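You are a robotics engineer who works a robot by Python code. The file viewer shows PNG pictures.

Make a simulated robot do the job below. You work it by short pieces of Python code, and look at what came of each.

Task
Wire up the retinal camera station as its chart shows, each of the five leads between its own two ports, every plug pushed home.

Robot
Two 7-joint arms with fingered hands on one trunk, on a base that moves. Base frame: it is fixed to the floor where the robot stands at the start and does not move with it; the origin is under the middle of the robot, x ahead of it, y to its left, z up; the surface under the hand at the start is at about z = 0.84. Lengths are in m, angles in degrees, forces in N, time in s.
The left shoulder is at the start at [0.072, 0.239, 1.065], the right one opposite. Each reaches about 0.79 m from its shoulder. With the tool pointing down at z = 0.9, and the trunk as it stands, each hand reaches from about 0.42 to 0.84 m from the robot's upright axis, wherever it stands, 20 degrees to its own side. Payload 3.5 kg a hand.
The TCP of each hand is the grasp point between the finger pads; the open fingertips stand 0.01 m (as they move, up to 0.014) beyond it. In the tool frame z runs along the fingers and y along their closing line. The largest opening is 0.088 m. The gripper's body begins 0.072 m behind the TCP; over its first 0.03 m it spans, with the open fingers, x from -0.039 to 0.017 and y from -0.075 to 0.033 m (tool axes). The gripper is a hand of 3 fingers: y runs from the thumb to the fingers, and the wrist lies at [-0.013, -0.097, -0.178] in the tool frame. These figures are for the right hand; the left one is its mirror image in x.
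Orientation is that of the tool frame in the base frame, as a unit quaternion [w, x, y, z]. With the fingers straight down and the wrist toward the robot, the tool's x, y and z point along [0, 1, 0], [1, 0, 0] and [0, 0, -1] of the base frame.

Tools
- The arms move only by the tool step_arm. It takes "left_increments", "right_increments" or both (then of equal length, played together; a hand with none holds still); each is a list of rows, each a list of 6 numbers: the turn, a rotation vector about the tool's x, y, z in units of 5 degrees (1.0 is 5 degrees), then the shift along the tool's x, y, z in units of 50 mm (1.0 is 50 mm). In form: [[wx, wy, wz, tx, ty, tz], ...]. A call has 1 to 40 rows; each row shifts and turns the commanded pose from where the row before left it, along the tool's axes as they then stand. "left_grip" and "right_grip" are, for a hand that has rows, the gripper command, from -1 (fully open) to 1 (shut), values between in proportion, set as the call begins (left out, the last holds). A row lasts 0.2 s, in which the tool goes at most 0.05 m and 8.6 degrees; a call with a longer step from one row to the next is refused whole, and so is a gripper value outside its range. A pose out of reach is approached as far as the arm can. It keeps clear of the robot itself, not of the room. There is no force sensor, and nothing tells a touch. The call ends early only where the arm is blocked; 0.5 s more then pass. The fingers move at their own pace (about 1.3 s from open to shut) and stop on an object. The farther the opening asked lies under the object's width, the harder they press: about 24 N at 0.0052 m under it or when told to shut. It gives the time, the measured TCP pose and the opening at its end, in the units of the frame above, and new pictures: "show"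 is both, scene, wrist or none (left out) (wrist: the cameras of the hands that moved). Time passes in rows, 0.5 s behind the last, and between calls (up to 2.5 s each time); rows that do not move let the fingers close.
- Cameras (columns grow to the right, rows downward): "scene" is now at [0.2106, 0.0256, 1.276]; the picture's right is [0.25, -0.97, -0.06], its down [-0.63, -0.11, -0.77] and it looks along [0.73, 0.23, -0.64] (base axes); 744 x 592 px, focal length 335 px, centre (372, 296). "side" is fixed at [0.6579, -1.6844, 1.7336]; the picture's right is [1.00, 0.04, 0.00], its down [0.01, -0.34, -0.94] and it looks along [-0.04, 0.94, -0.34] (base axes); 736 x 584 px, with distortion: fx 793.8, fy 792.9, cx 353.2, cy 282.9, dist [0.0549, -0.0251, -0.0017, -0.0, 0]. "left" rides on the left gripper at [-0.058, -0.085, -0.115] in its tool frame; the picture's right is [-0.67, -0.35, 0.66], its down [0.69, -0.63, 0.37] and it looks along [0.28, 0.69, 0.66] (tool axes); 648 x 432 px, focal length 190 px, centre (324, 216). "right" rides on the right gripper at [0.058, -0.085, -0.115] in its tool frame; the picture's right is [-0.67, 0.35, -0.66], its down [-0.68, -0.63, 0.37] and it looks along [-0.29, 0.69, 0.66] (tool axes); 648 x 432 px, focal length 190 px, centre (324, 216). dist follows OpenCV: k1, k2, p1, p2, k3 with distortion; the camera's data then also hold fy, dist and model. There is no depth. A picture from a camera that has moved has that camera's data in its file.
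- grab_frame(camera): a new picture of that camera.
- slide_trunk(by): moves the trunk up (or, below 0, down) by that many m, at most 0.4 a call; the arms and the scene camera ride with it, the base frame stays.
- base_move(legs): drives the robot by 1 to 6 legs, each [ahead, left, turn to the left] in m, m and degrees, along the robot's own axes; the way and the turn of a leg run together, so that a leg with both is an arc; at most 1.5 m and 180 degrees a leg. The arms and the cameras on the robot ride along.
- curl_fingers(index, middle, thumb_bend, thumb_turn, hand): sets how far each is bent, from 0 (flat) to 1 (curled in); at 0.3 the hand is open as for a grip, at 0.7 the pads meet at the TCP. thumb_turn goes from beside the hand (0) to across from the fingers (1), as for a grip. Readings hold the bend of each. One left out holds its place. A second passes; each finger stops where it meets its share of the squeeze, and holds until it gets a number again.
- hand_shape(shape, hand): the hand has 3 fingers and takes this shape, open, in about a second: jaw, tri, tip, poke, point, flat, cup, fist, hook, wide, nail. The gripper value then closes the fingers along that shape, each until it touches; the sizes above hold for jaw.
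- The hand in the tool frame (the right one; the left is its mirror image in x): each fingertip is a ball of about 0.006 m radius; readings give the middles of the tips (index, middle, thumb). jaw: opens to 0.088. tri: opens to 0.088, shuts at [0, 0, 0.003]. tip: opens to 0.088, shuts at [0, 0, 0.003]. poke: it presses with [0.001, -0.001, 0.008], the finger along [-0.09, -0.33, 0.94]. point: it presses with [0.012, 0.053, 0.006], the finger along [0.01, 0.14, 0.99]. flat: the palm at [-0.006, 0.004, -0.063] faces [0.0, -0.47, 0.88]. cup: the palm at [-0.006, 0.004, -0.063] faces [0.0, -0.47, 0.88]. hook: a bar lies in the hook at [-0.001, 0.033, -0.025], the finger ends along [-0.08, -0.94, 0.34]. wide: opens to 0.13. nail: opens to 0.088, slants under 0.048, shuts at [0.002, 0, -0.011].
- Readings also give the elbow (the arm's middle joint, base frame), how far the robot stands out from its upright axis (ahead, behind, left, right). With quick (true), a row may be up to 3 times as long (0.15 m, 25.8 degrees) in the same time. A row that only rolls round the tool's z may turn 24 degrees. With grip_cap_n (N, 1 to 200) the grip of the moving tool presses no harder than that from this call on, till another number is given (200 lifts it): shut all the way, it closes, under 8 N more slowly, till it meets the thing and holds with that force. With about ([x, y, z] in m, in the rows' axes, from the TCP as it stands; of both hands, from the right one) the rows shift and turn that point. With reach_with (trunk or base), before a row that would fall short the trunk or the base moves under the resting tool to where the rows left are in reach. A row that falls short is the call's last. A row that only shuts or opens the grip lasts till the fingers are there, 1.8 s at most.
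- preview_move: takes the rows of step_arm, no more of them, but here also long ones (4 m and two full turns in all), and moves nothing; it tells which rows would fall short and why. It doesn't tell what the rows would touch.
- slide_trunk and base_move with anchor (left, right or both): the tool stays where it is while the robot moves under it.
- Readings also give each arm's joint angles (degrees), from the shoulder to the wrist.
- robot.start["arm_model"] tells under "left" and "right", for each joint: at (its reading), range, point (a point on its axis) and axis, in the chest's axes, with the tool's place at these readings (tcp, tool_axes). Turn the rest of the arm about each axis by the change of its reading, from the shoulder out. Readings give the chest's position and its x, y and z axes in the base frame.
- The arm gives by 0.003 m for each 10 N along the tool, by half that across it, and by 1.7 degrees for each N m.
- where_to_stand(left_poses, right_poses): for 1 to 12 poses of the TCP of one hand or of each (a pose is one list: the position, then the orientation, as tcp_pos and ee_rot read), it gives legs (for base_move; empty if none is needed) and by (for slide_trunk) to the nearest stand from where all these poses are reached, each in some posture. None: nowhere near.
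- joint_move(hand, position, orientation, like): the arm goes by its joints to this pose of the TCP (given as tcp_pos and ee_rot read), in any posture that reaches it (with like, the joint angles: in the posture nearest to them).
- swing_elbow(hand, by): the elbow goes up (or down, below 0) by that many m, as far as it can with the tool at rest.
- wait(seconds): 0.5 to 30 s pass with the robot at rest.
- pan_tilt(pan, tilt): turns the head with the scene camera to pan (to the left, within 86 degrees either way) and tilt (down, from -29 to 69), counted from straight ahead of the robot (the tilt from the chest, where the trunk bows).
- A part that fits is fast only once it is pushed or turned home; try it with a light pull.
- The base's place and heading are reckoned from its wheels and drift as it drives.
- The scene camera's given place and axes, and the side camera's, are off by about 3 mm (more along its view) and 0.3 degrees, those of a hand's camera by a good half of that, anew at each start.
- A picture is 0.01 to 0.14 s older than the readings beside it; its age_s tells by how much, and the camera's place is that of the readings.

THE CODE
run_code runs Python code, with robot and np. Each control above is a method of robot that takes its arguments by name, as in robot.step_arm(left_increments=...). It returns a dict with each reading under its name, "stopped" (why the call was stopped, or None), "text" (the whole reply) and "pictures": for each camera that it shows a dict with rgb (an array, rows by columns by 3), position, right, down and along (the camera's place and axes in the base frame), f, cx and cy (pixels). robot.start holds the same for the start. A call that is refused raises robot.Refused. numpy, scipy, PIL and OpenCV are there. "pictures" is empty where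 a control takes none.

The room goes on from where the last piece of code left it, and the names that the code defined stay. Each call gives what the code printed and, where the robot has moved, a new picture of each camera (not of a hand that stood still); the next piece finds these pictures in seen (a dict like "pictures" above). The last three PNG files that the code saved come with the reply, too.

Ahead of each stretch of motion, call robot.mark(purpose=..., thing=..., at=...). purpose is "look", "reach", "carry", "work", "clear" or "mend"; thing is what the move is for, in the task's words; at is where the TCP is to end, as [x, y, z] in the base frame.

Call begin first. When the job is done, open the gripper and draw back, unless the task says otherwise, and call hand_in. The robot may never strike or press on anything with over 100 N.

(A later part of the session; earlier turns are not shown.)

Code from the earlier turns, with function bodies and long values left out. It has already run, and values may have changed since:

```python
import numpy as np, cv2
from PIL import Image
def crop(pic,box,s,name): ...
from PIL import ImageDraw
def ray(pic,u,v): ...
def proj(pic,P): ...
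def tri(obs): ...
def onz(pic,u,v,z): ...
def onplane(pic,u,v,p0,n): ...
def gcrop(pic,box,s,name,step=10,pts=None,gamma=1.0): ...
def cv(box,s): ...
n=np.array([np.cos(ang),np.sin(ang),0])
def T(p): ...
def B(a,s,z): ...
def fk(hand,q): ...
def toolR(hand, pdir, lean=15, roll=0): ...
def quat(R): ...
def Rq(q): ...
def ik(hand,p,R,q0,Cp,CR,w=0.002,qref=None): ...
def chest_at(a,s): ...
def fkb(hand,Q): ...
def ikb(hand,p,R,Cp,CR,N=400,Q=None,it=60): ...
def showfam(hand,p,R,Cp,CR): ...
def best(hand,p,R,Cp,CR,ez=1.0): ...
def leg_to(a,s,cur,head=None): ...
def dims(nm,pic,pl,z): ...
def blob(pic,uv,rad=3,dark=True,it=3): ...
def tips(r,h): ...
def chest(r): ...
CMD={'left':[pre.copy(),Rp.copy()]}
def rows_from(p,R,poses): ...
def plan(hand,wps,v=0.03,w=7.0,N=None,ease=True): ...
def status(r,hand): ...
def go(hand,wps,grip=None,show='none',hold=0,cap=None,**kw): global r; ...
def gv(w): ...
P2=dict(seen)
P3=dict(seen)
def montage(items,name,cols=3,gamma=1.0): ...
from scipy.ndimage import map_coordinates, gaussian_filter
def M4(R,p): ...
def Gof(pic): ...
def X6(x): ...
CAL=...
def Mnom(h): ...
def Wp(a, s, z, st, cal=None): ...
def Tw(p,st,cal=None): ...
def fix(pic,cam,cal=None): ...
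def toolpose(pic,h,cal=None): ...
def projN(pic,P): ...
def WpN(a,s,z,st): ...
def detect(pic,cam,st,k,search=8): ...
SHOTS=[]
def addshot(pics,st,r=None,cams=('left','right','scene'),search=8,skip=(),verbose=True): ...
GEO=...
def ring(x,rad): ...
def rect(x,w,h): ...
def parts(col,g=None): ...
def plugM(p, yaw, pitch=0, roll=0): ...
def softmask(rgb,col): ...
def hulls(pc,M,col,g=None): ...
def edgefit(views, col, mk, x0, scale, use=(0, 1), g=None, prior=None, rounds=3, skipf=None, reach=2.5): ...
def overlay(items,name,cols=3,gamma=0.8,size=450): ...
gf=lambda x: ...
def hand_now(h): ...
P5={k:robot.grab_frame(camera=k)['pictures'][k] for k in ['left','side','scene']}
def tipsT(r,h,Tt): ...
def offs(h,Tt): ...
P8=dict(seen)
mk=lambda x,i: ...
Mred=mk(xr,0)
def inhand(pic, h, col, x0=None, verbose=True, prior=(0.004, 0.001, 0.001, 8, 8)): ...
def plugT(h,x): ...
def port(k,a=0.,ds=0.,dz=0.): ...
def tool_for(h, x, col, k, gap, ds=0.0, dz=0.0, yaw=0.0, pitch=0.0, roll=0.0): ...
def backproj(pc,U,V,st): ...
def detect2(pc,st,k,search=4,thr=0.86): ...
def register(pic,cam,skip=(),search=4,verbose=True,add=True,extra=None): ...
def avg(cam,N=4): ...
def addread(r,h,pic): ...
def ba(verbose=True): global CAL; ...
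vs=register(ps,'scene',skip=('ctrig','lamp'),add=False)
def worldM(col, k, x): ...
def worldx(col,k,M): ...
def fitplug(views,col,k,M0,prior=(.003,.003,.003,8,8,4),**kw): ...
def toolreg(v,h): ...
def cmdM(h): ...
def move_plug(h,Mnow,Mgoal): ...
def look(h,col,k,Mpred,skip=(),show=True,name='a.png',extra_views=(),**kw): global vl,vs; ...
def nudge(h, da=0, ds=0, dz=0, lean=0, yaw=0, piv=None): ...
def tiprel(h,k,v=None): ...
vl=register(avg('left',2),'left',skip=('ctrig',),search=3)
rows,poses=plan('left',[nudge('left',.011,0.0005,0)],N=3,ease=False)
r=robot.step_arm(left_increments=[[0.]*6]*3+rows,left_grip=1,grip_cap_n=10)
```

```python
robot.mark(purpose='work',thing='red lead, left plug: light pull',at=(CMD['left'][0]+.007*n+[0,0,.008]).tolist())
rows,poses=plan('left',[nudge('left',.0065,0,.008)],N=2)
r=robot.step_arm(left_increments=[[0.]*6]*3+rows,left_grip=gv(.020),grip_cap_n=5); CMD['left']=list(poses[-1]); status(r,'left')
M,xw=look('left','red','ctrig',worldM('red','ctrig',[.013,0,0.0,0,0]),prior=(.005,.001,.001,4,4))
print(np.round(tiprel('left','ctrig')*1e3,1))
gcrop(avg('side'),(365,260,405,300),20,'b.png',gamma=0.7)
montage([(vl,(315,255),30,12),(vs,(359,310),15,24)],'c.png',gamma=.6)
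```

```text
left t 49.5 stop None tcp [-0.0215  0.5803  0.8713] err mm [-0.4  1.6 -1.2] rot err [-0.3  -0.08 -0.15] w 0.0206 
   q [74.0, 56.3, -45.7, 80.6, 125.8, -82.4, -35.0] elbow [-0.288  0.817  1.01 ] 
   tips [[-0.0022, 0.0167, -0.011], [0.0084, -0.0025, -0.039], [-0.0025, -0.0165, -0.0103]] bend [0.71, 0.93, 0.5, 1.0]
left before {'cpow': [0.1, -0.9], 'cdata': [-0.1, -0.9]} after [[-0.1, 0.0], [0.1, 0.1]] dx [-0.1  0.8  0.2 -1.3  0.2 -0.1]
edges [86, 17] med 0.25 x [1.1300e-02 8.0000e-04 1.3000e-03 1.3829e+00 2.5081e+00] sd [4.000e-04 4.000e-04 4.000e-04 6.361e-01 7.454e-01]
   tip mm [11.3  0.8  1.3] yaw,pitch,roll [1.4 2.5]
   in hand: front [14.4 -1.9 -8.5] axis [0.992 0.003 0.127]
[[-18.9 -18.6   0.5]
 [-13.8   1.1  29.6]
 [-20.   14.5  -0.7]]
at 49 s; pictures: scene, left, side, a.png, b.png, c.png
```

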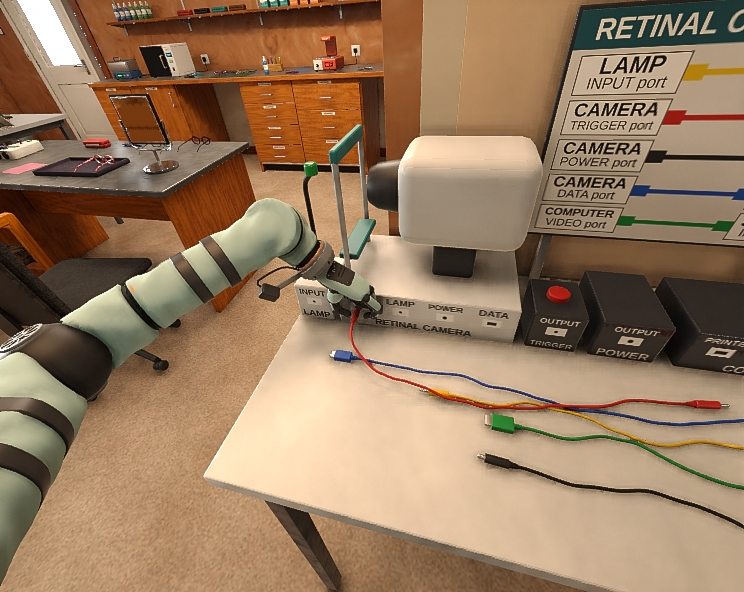

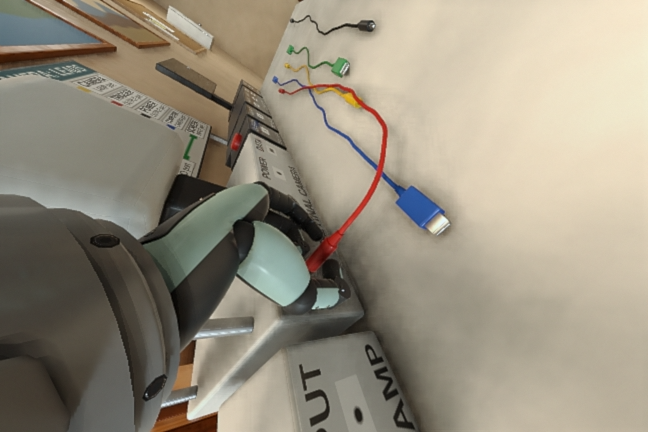

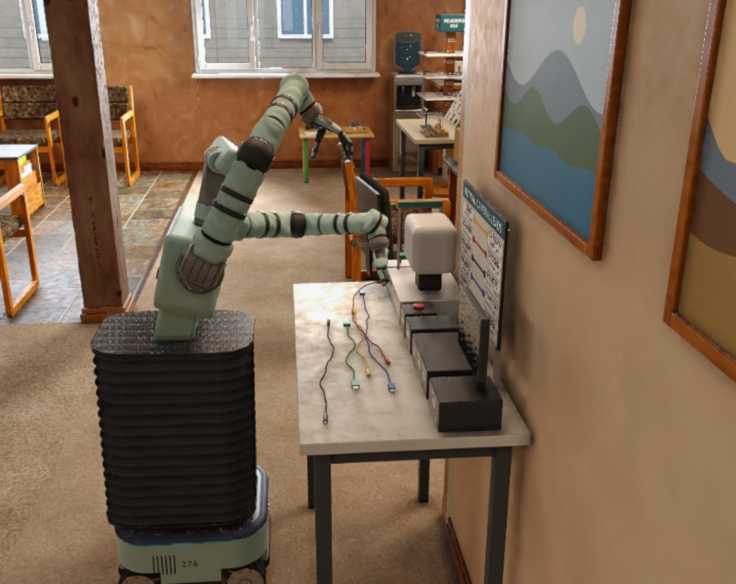

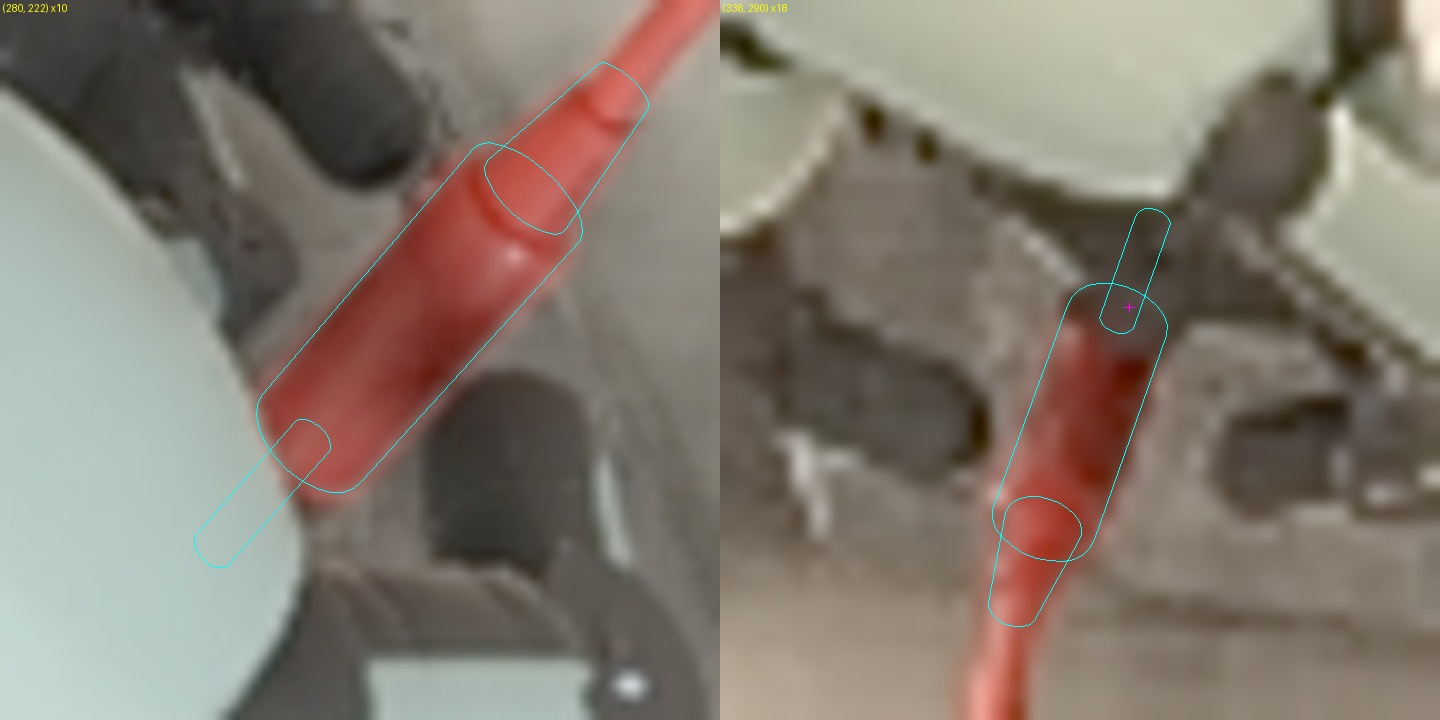

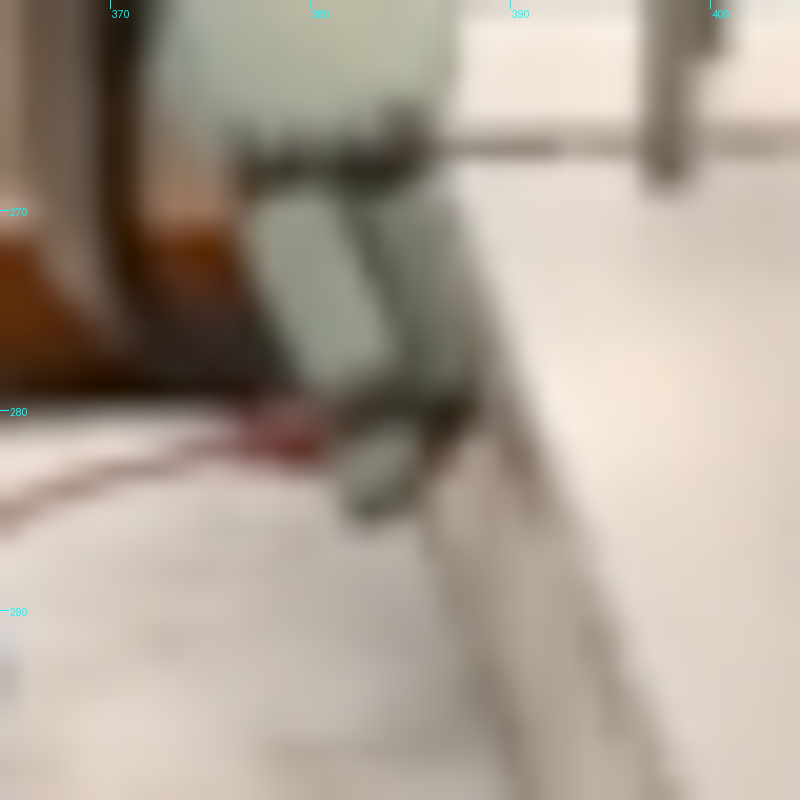

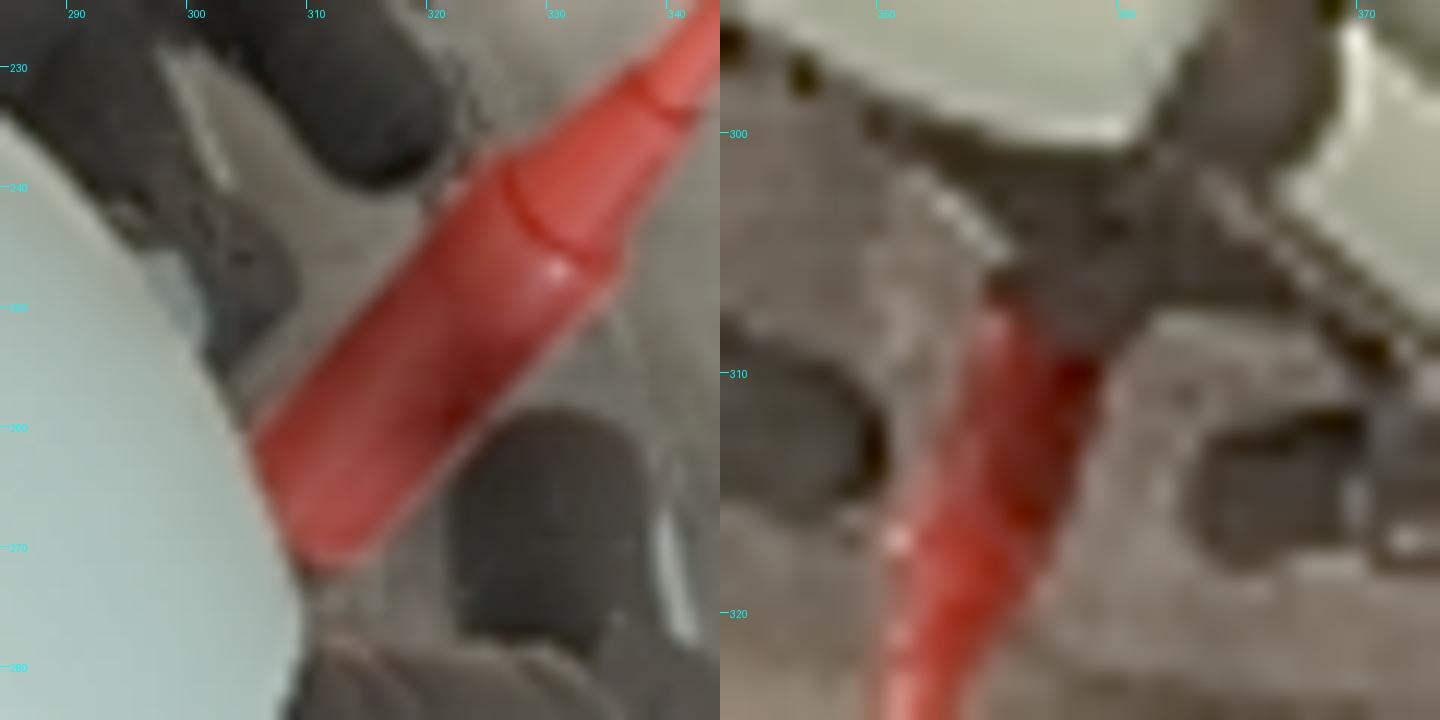

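```python
V=[fix(P['left'],'left') for P in (P2,P3,P5,P8)]
mk=lambda x,i:plugM(B(*x[:3]),x[3])
xy=edgefit(V,'yellow',mk,[-.128,.441,.845,90],[.001]*3+[1]); My=mk(xy,0)
def axial(pc,M,col,name=None,lo=-.05,hi=.02,off=0.012):
    # straightened picture along the plug's axis (plane through the axis, facing the camera)
    e=M[:3,0]; v=M[:3,3]-pc['position']; w=np.cross(e,v); w/=np.linalg.norm(w)
    xs=np.arange(lo,hi,.00005); ys=np.arange(-off,off,.00005); X,Y=np.meshgrid(xs,ys)
    uv,_=projN(pc,M[:3,3]+X[...,None]*e+Y[...,None]*w)
    a=np.stack([map_coordinates(pc['rgb'][...,c].astype(float),[uv[...,1],uv[...,0]],order=3,mode='nearest') for c in range(3)],-1).clip(0,255)
    im=Image.fromarray((255*(a/255)**.7).astype(np.uint8)); d=ImageDraw.Draw(im)
    for mm in range(int(lo*1000),int(hi*1000)+1):
        x=(mm/1000-lo)/.00005; d.line([x,0,x,14 if mm%5==0 else 6],fill=(0,255,255)); d.line([x,im.height-1,x,im.height-(14 if mm%5==0 else 6)],fill=(0,255,255))
        if mm%5==0: d.text((x+2,14),str(mm),fill=(0,255,255))
    d.text((5,40),'view angle to axis %.0f'%np.degrees(np.arccos(e@v/np.linalg.norm(v))),fill=(255,255,0))
    return im
def stack(ims,name):
    M_=Image.new('RGB',(max(i.width for i in ims),sum(i.height for i in ims))); y=0
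    for i in ims: M_.paste(i,(0,y)); y+=i.height
    M_.save(name)
stack([axial(V[0],plugM(B(-.0497,.3632,.8455),90.3),'red',off=.008),axial(V[0],My,'y',off=.008),axial(V[3],Mred,'red',off=.008),axial(vl,M,'red',off=.008)],'a.png')
```

```text
edges [46, 67, 63, 60] med 0.29 x [-0.1267  0.4373  0.8475 89.6488] sd [1.000e-04 4.000e-04 3.000e-04 1.393e-01]
at 49 s; pictures: a.png
```

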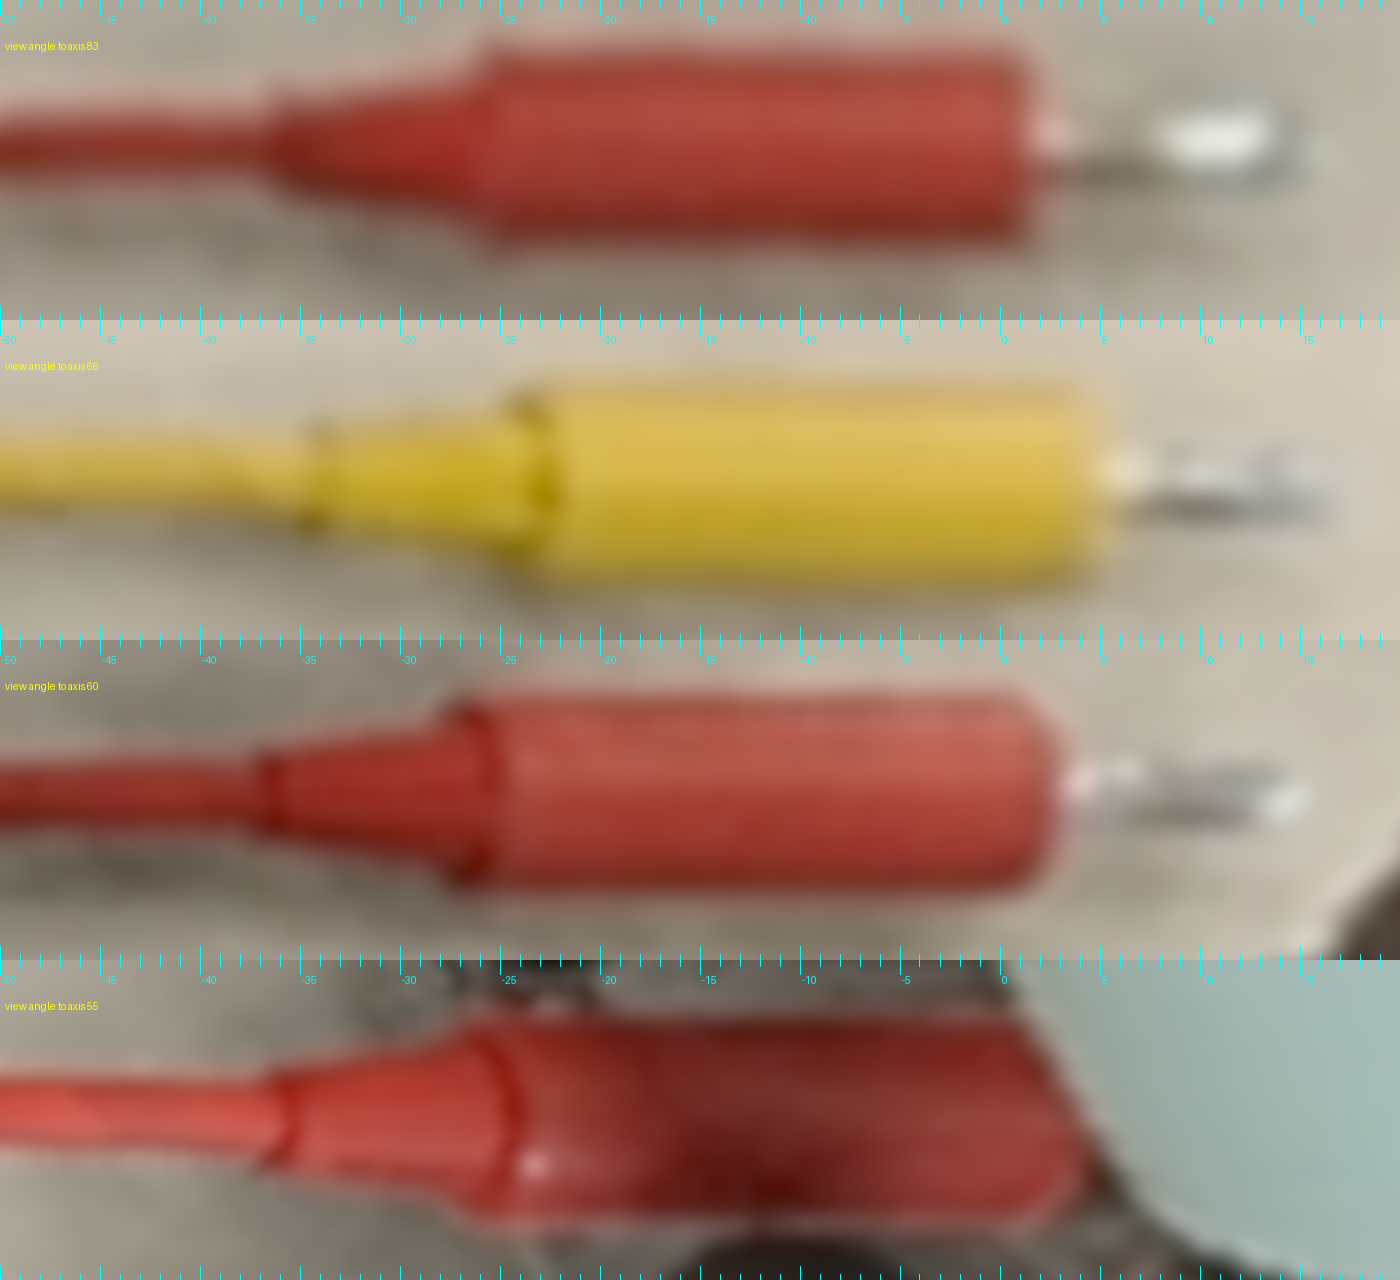

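```python
for c in GEO: GEO[c].update(L=.028,r1=.0038,r2=.0022)
def parts(col,g=None):
    g=g or GEO[col]; Lb=g.get('L',.028)
    sec=(lambda x:ring(x,g['w']/2)) if g['k']=='r' else (lambda x:rect(x,g['w'],g['h']))
    ps=(lambda x:ring(x,g['pw']/2)) if g['k']=='r' else (lambda x:rect(x,g['pw'],g['ph']))
    return [(sec(0),sec(-Lb)),(ring(-Lb,g['r1']),ring(-Lb-.010,g['r2'])),(ps(0),ps(g['pin']))]
pl=avg('left',4); ps=avg('scene',4); vl=register(pl,'left',skip=('ctrig',),search=6)
ba()
for pic_,cam,st,d in SHOTS[10:]:
    if cam=='left': print({k:np.round(v-proj(fix(pic_,cam),Wp(0,CAL['s'][k],CAL['z'],st)),1).tolist() for k,v in d.items()})
vl=register(pl,'left',skip=('ctrig',),search=6,add=False); vs=register(ps,'scene',skip=('ctrig',),search=2,add=False)
M,xw=fitplug([vl,vs],'red','ctrig',worldM('red','ctrig',[.012,0,0,0,1]),rounds=4,prior=(.005,.001,.001,4,4))
print(np.round(tiprel('left','ctrig')*1e3,1))
stack([axial(vl,M,'red',off=.01),axial(vs,M,'red',off=.01)],'a.png')
```

```text
left before {'lamp': [0.0, -4.1], 'cpow': [0.1, -0.9], 'cdata': [-0.1, -0.9]} after [[-0.0, 0.0], [-0.0, -0.0], [0.1, 0.1]] dx [-0.1  1.1 -0.5 -1.2  0.7  0.6]
rms ports 0.41 tips [[-1.2, -0.0], [-0.1, -0.6], [0.0, -0.7], [1.7, 0.2], [0.7, -0.4], [-0.6, -0.1]] reads [1.24 1.4  0.95 0.55 0.9  0.72]
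E left [ 2.7 -1.7  2.2 -1.7  0.2  0.8] +- [0.4 0.4 0.6 1.2 0.7 1.1]
E right [ 1.8  0.2 -2.3 -2.7 -1.8 -1.4] +- [0.9 0.9 1.6 2.5 2.5 1.8]
E scene [ 1.1  1.2  2.7  0.8 -1.6 -1.6] +- [0.8 2.  0.9 3.3 1.4 1.3]
dM {'left': [-0.2, -0.0, 0.0, -0.6, -0.2, -0.0], 'right': [-0.2, -0.7, 0.3, 0.8, 0.8, -0.1]} z 0.8812 0.0006
{'lamp': 0.6686, 'ctrig': 0.5846, 'clamp': 0.5105, 'cpow': 0.4364, 'cdata': 0.3623, 'trig': 0.2682, 'pow': 0.1679, 'print': 0.0577, 'ccam': -0.0125, 'video': -0.0827, 'screen': -0.2133} {0: [-0.0029, 0.0, 0.0036], 1: [-0.0047, -0.0035, 0.0038]}
{'lamp': [0.1, 0.3], 'ctrig': [0.2, 0.3], 'clamp': [0.2, 0.2], 'trig': [0.2, -0.2]}
{'trig': [0.1, 0.0]}
{'lamp': [0.5, -0.5], 'ctrig': [0.5, -0.5], 'clamp': [0.6, -0.5], 'trig': [0.4, -0.1]}
{'lamp': [-0.1, 3.2], 'cdata': [-0.2, 0.6]}
{'lamp': [-0.6, 0.2], 'cpow': [-0.1, 0.1], 'cdata': [-0.1, 0.1]}
{'lamp': [-1.3, -0.7], 'cpow': [-0.5, 0.1], 'cdata': [-0.4, 0.1]}
{'lamp': [-1.7, -0.6], 'cpow': [-0.8, 0.2], 'cdata': [-0.6, 0.2]}
{'cpow': [0.3, -0.2], 'cdata': [0.2, -0.2]}
{'lamp': [0.8, 1.1], 'cpow': [0.3, 0.8], 'cdata': [0.2, 0.7]}
{'lamp': [-0.5, -1.0], 'cpow': [-0.1, -0.5], 'cdata': [-0.3, -0.3]}
{'cpow': [0.4, -1.1], 'cdata': [0.5, -1.0]}
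{'lamp': [-1.4, 0.6], 'cpow': [-0.4, 0.2], 'cdata': [-0.4, 0.2]}
{'lamp': [1.7, 0.9], 'cpow': [0.5, -0.5], 'cdata': [0.4, -0.5]}
{'cpow': [0.1, -0.2], 'cdata': [-0.1, -0.3]}
{'lamp': [0.2, -0.9], 'cpow': [0.1, -0.2], 'cdata': [-0.1, -0.3]}
left before {'lamp': [0.2, -0.9], 'cpow': [0.1, -0.2], 'cdata': [-0.0, -0.2]} after [[-0.0, 0.0], [-0.0, -0.0], [0.1, 0.0]] dx [-0.1  0.2 -0.1 -0.4  0.3  0.3]
scene before {'lamp': [-0.1, -0.1], 'clamp': [-0.1, -0.1], 'cpow': [-0.0, -0.1], 'cdata': [-0.1, -0.1], 'trig': [-0.0, -0.1], 'pow': [-0.0, -0.1], 'print': [0.1, -0.1]} after [[-0.0, -0.0], [0.0, 0.0], [-0.0, -0.0], [0.0, -0.0], [-0.0, 0.0], [0.0, 0.0], [-0.0, -0.0]] dx [ 0.1  0.1  0.1 -0.1 -0.1  0.2]
edges [85, 16] med 0.25 x [1.1700e-02 8.0000e-04 1.1000e-03 1.2692e+00 2.6486e+00] sd [3.000e-04 4.000e-04 4.000e-04 6.641e-01 7.442e-01]
   tip mm [11.7  0.8  1.1] yaw,pitch,roll [1.3 2.6]
[[-18.2 -19.    0.1]
 [-13.1   0.8  29.2]
 [-19.2  14.2  -1.1]]
at 49 s; pictures: a.png
```

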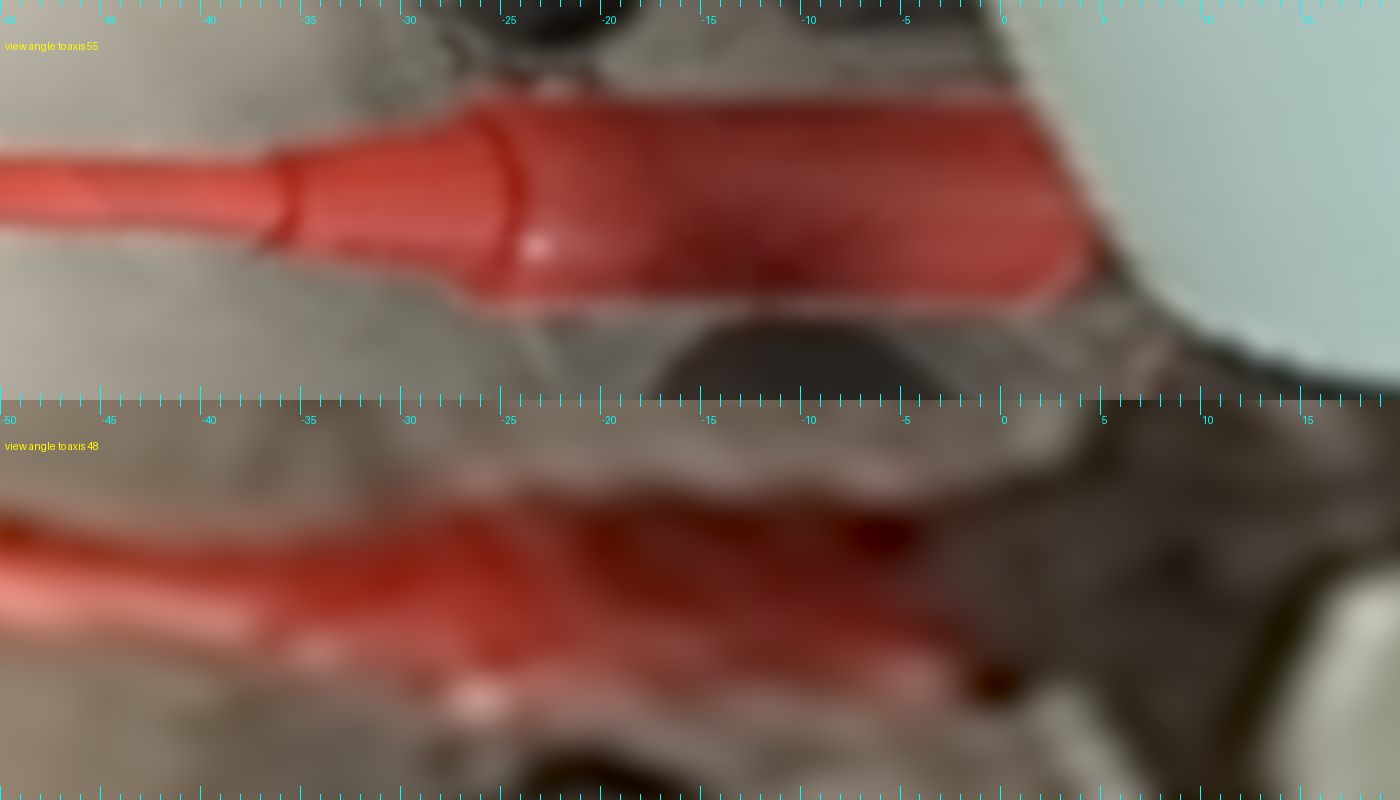

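```python
robot.mark(purpose='work',thing='red lead, left plug: press home',at=(CMD['left'][0]-.011*n).tolist())
go('left',[nudge('left',-.0185,.002,-.001,yaw=-1)],N=3)
go('left',None,grip=gv(.0045),cap=15,hold=1)
vl=register(avg('left',3),'left',skip=('ctrig',),search=5); vs=register(avg('scene',3),'scene',skip=('ctrig',),search=2,verbose=False)
print(np.round(tiprel('left','ctrig')*1e3,1))
overlay([(vl,M,'red',36,tipsT(r,'left',toolreg(vl,'left'))),(vs,M,'red',20,tipsT(r,'left',toolreg(vl,'left')))],'a.png',size=720,gamma=.55)
```

```text
left t 50.3 stop None tcp [-0.0378  0.5817  0.871 ] err mm [ 1.8  1.1 -0.5] rot err [ 0.1  -0.05  0.16] w 0.0206 
   q [72.3, 58.7, -45.2, 85.5, 126.0, -82.1, -34.1] elbow [-0.304  0.832  1.011] 
   tips [[-0.0022, 0.0167, -0.011], [0.0084, -0.0025, -0.039], [-0.0025, -0.0165, -0.0103]] bend [0.71, 0.93, 0.5, 1.0]
left t 51.8 stop None tcp [-0.0377  0.5824  0.8707] err mm [ 1.9  1.8 -0.8] rot err [ 0.12 -0.28  0.16] w 0.004 
   q [72.4, 58.7, -45.3, 85.3, 126.1, -82.2, -34.1] elbow [-0.303  0.829  1.01 ] 
   tips [[-0.0051, 0.0056, -0.0115], [0.0076, -0.003, -0.0422], [-0.0015, -0.0093, -0.0132]] bend [0.75, 0.95, 0.5, 1.0]
left before {'lamp': [0.6, 0.9], 'cpow': [0.2, -0.2], 'cdata': [0.1, -0.1]} after [[0.0, -0.0], [-0.0, 0.1], [0.0, -0.0]] dx [-0.3  0.   0.5 -0.1 -0.4 -0.2]
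[[-38.7  -4.8   0.6]
 [-31.4   4.   33. ]
 [-35.5  10.1   2.8]]
at 52 s; pictures: scene, left, side, a.png
```

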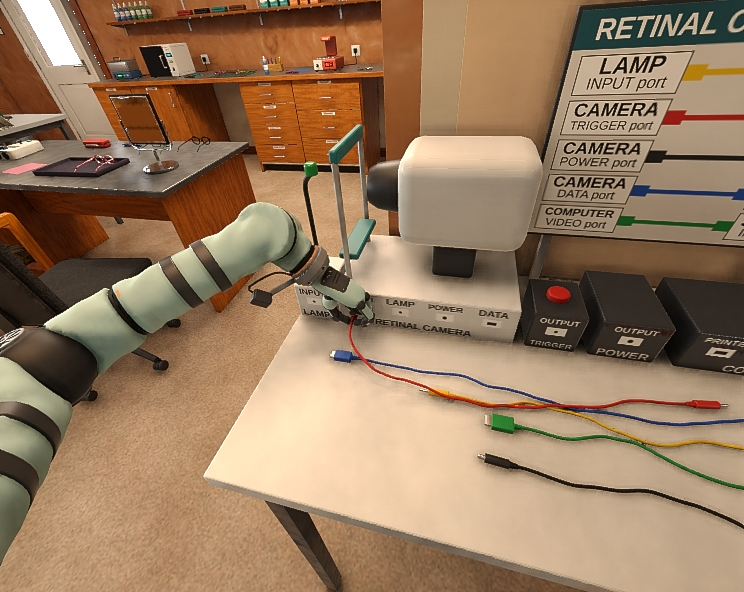

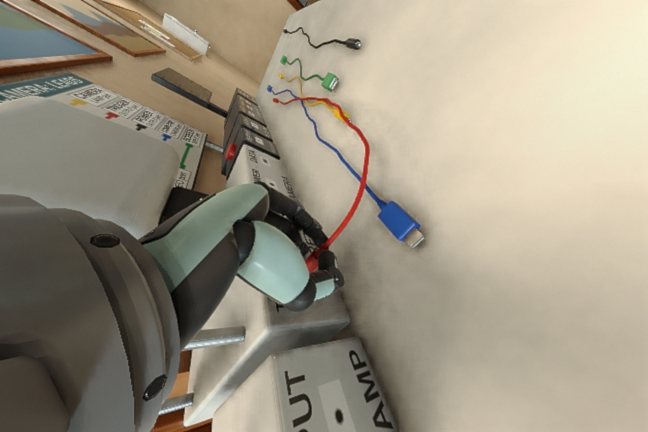

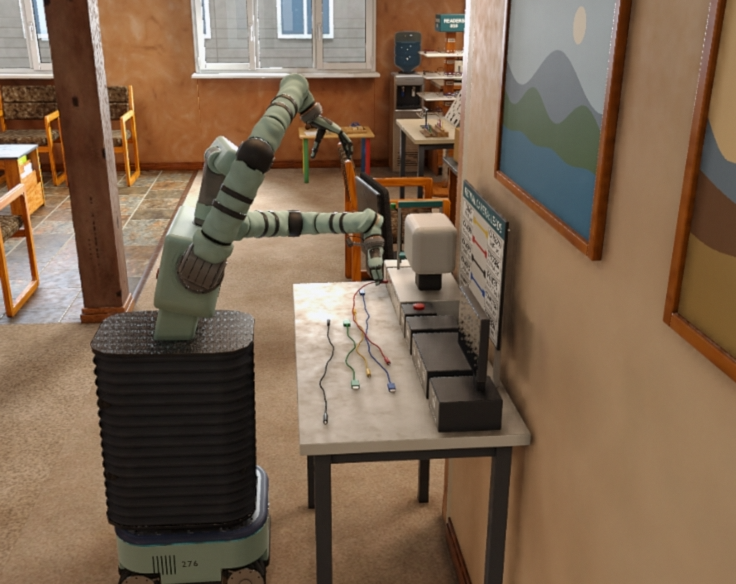

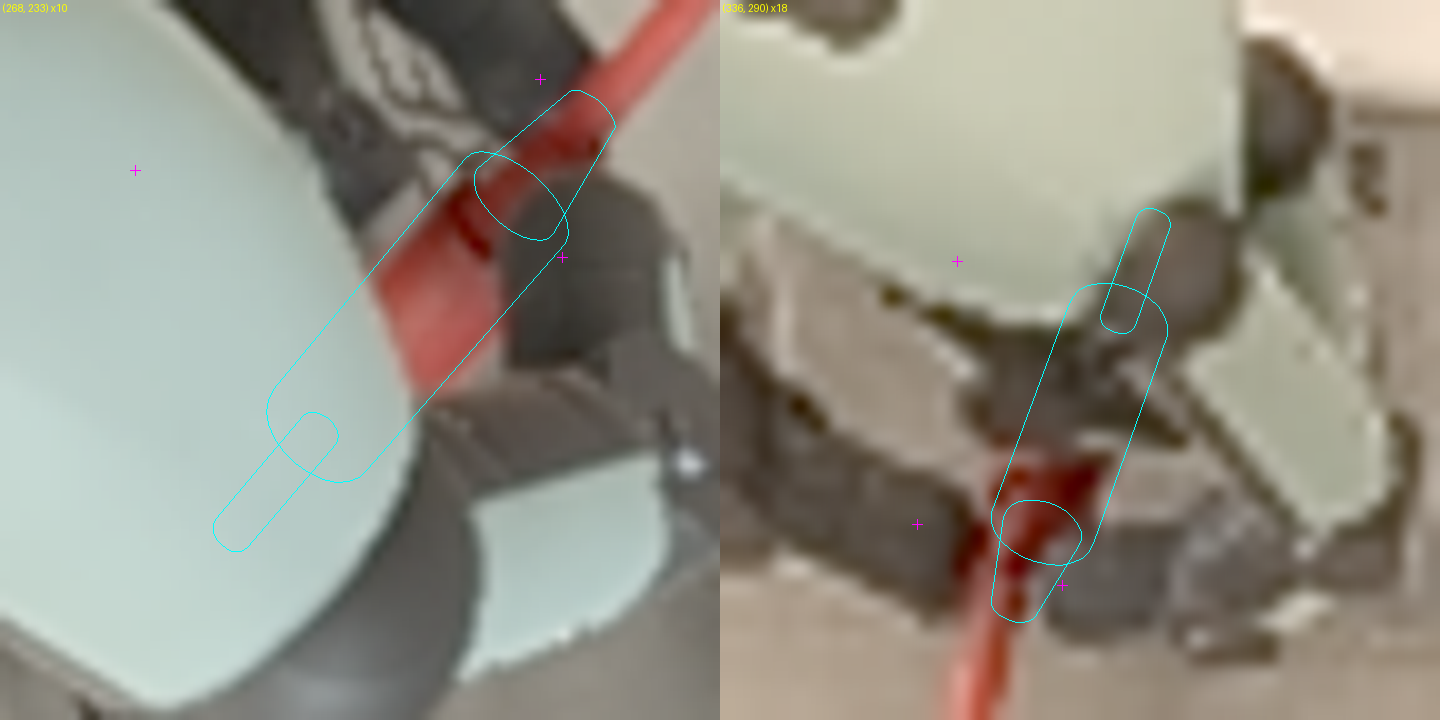

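```python
v1=register(pl,'left',skip=('ctrig',),search=6,add=False,verbose=False); v2=register(ps,'scene',skip=('ctrig',),search=2,add=False,verbose=False)
T1=toolreg(v1,'left'); tp=[T1[:3,:3]@np.array(x)+T1[:3,3] for x in [[-0.0022, 0.0167, -0.011],[-0.0025, -0.0165, -0.0103]]]
montage([(v1,(322,250),30,12,tp),(v2,(357,314),18,20,tp)],'a.png',gamma=.55)
```

```text
at 52 s; pictures: a.png
```

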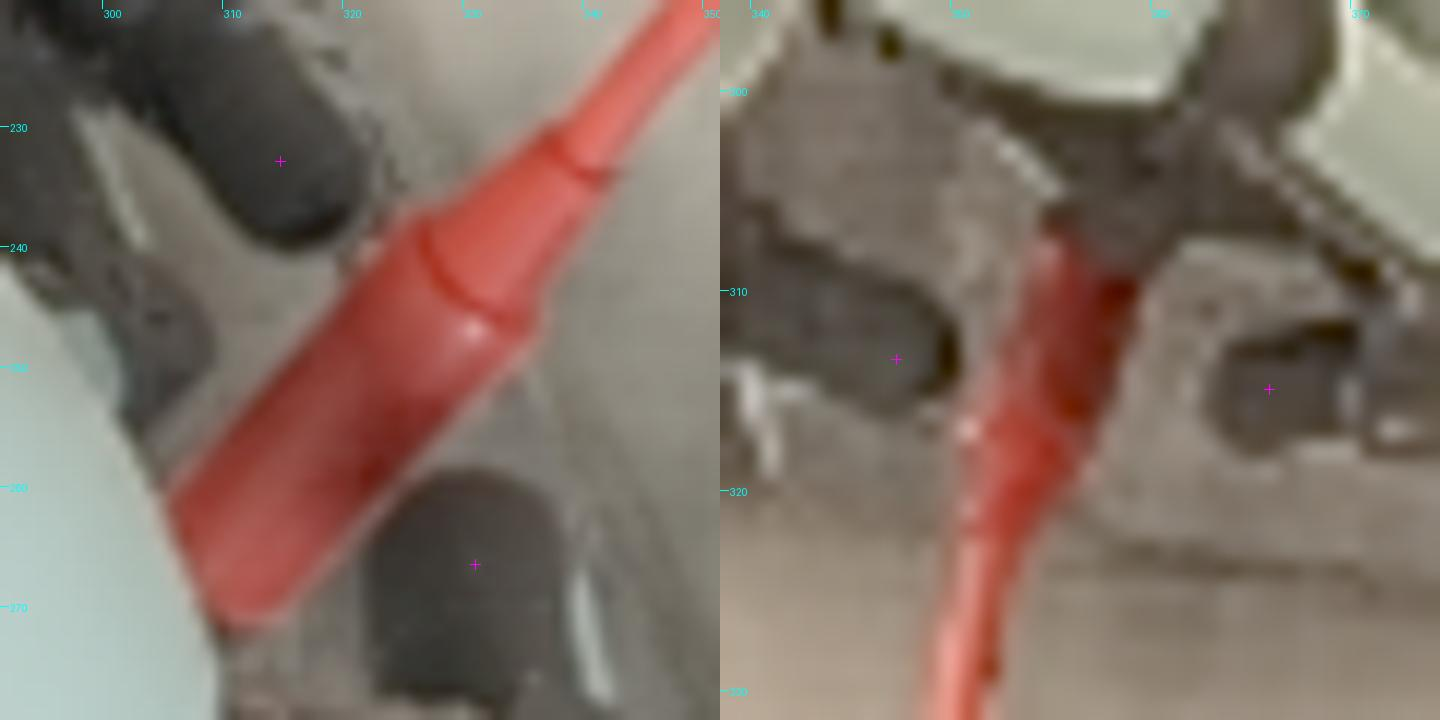

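```python
r=robot.wait(seconds=.5); status(r,'left')
vl=register(avg('left',3),'left',skip=('ctrig',),search=5); vs=register(avg('scene',3),'scene',skip=('ctrig',),search=2,verbose=False)
print(np.round(tiprel('left','ctrig')*1e3,1))
Mi=worldM('red','ctrig',[.0135,0,0,0,0])
overlay([(vl,Mi,'red',36,tipsT(r,'left',toolreg(vl,'left'))),(vs,Mi,'red',20,tipsT(r,'left',toolreg(vl,'left')))],'a.png',size=720,gamma=.55)
```

```text
left t 52.5 stop None tcp [-0.0381  0.5829  0.8709] err mm [ 1.4  2.3 -0.6] rot err [ 0.12 -0.28  0.16] w 0.005 
   q [72.3, 58.7, -45.3, 85.4, 126.1, -82.2, -34.1] elbow [-0.301  0.829  1.012] 
   tips [[-0.0027, 0.009, -0.0102], [0.008, -0.0038, -0.0398], [-0.0021, -0.0087, -0.0108]] bend [0.73, 0.93, 0.51, 1.0]
left before {'lamp': [0.2, 0.3], 'cpow': [0.2, -0.1], 'cdata': [0.1, -0.1]} after [[0.0, -0.0], [-0.1, 0.0], [0.0, -0.0]] dx [-0.1  0.1  0.2 -0.1 -0.3 -0.3]
[[-35.9  -8.1  -0.6]
 [-30.5   4.9  30.3]
 [-35.5   9.6  -0.1]]
at 53 s; pictures: scene, side, a.png
```

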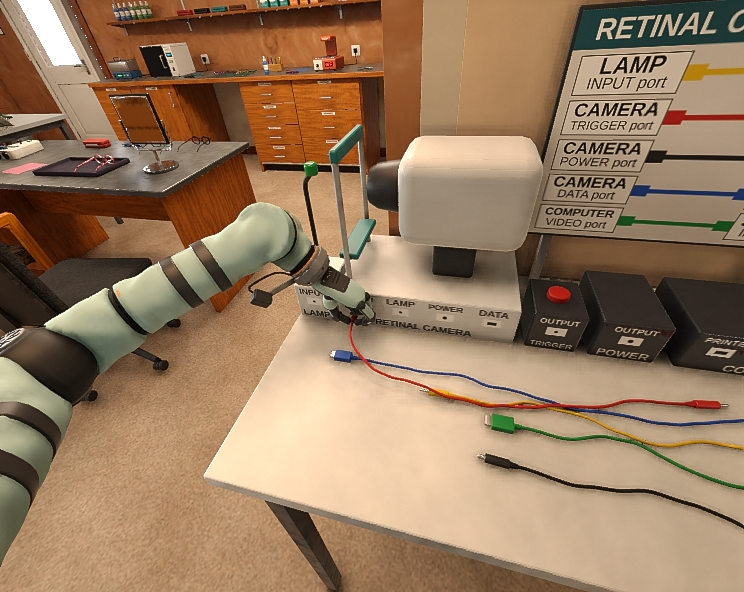

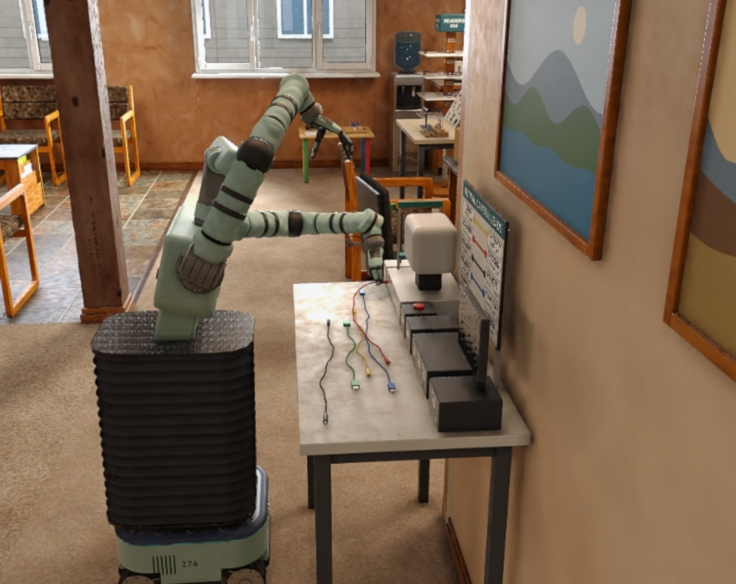

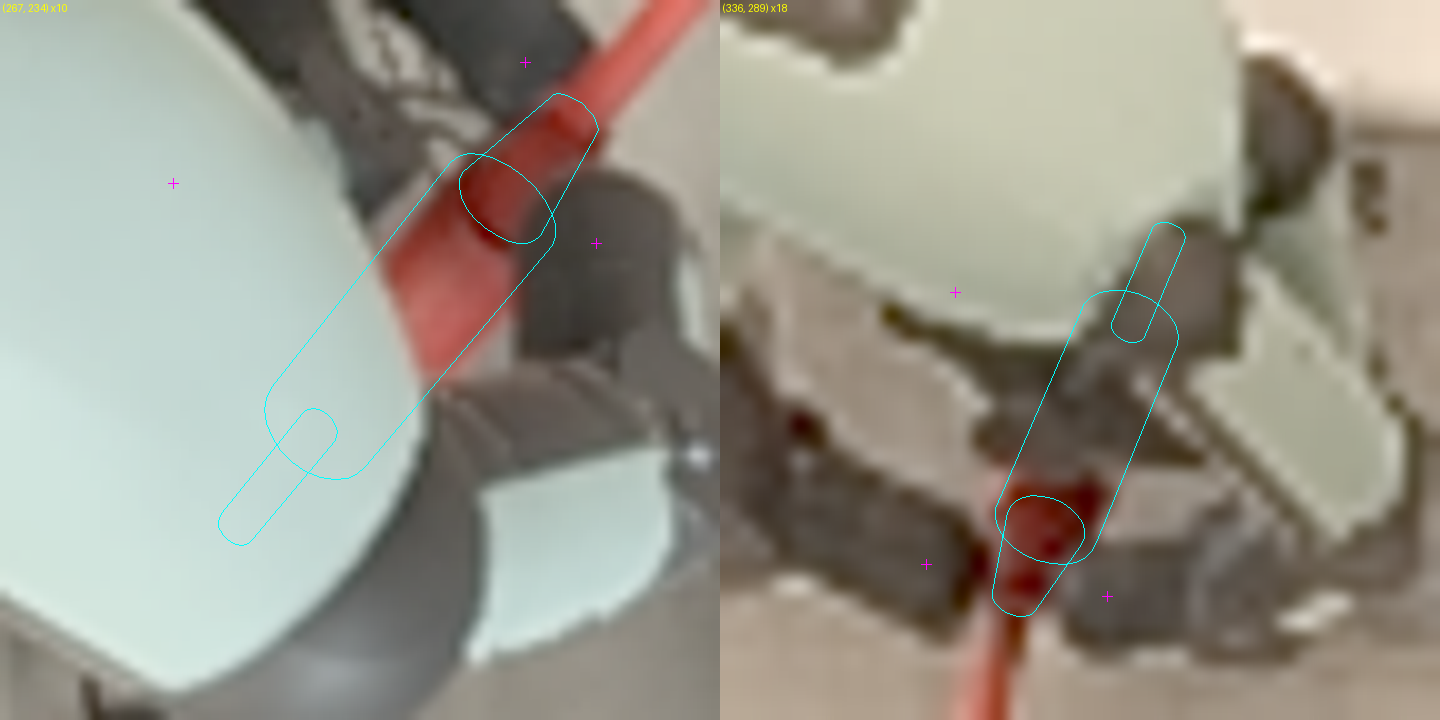

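```python
go('left',[nudge('left',.0062,-.0003,0)],N=2,ease=False)
vl=register(avg('left',3),'left',skip=('ctrig',),search=5); vs=register(avg('scene',3),'scene',skip=('ctrig',),search=2,verbose=False)
print(np.round(tiprel('left','ctrig')*1e3,1))
overlay([(vl,Mi,'red',36,tipsT(r,'left',toolreg(vl,'left'))),(vs,Mi,'red',20,tipsT(r,'left',toolreg(vl,'left')))],'a.png',size=720,gamma=.55)
stack([axial(vl,Mi,'red',off=.01)],'b.png')
```

```text
left t 53.4 stop None tcp [-0.0326  0.5805  0.8714] err mm [ 0.8  0.2 -0.1] rot err [ 0.12 -0.28  0.16] w 0.0061 
   q [72.8, 58.0, -45.4, 83.9, 126.2, -82.6, -34.7] elbow [-0.3    0.825  1.012] 
   tips [[-0.0033, 0.0093, -0.0103], [0.008, -0.0038, -0.0398], [-0.0023, -0.0093, -0.0121]] bend [0.74, 0.93, 0.5, 1.0]
left before {'lamp': [-1.4, -1.3], 'cpow': [-0.3, 0.2], 'cdata': [-0.2, 0.1]} after [[0.0, 0.0], [-0.0, -0.0], [-0.0, 0.0]] dx [ 0.6 -0.  -0.7  0.1 -0.  -0.3]
[[-32.8  -8.4  -0.8]
 [-26.7   4.9  30.1]
 [-32.2  10.2   1.1]]
at 53 s; pictures: scene, left, side, a.png, b.png
```

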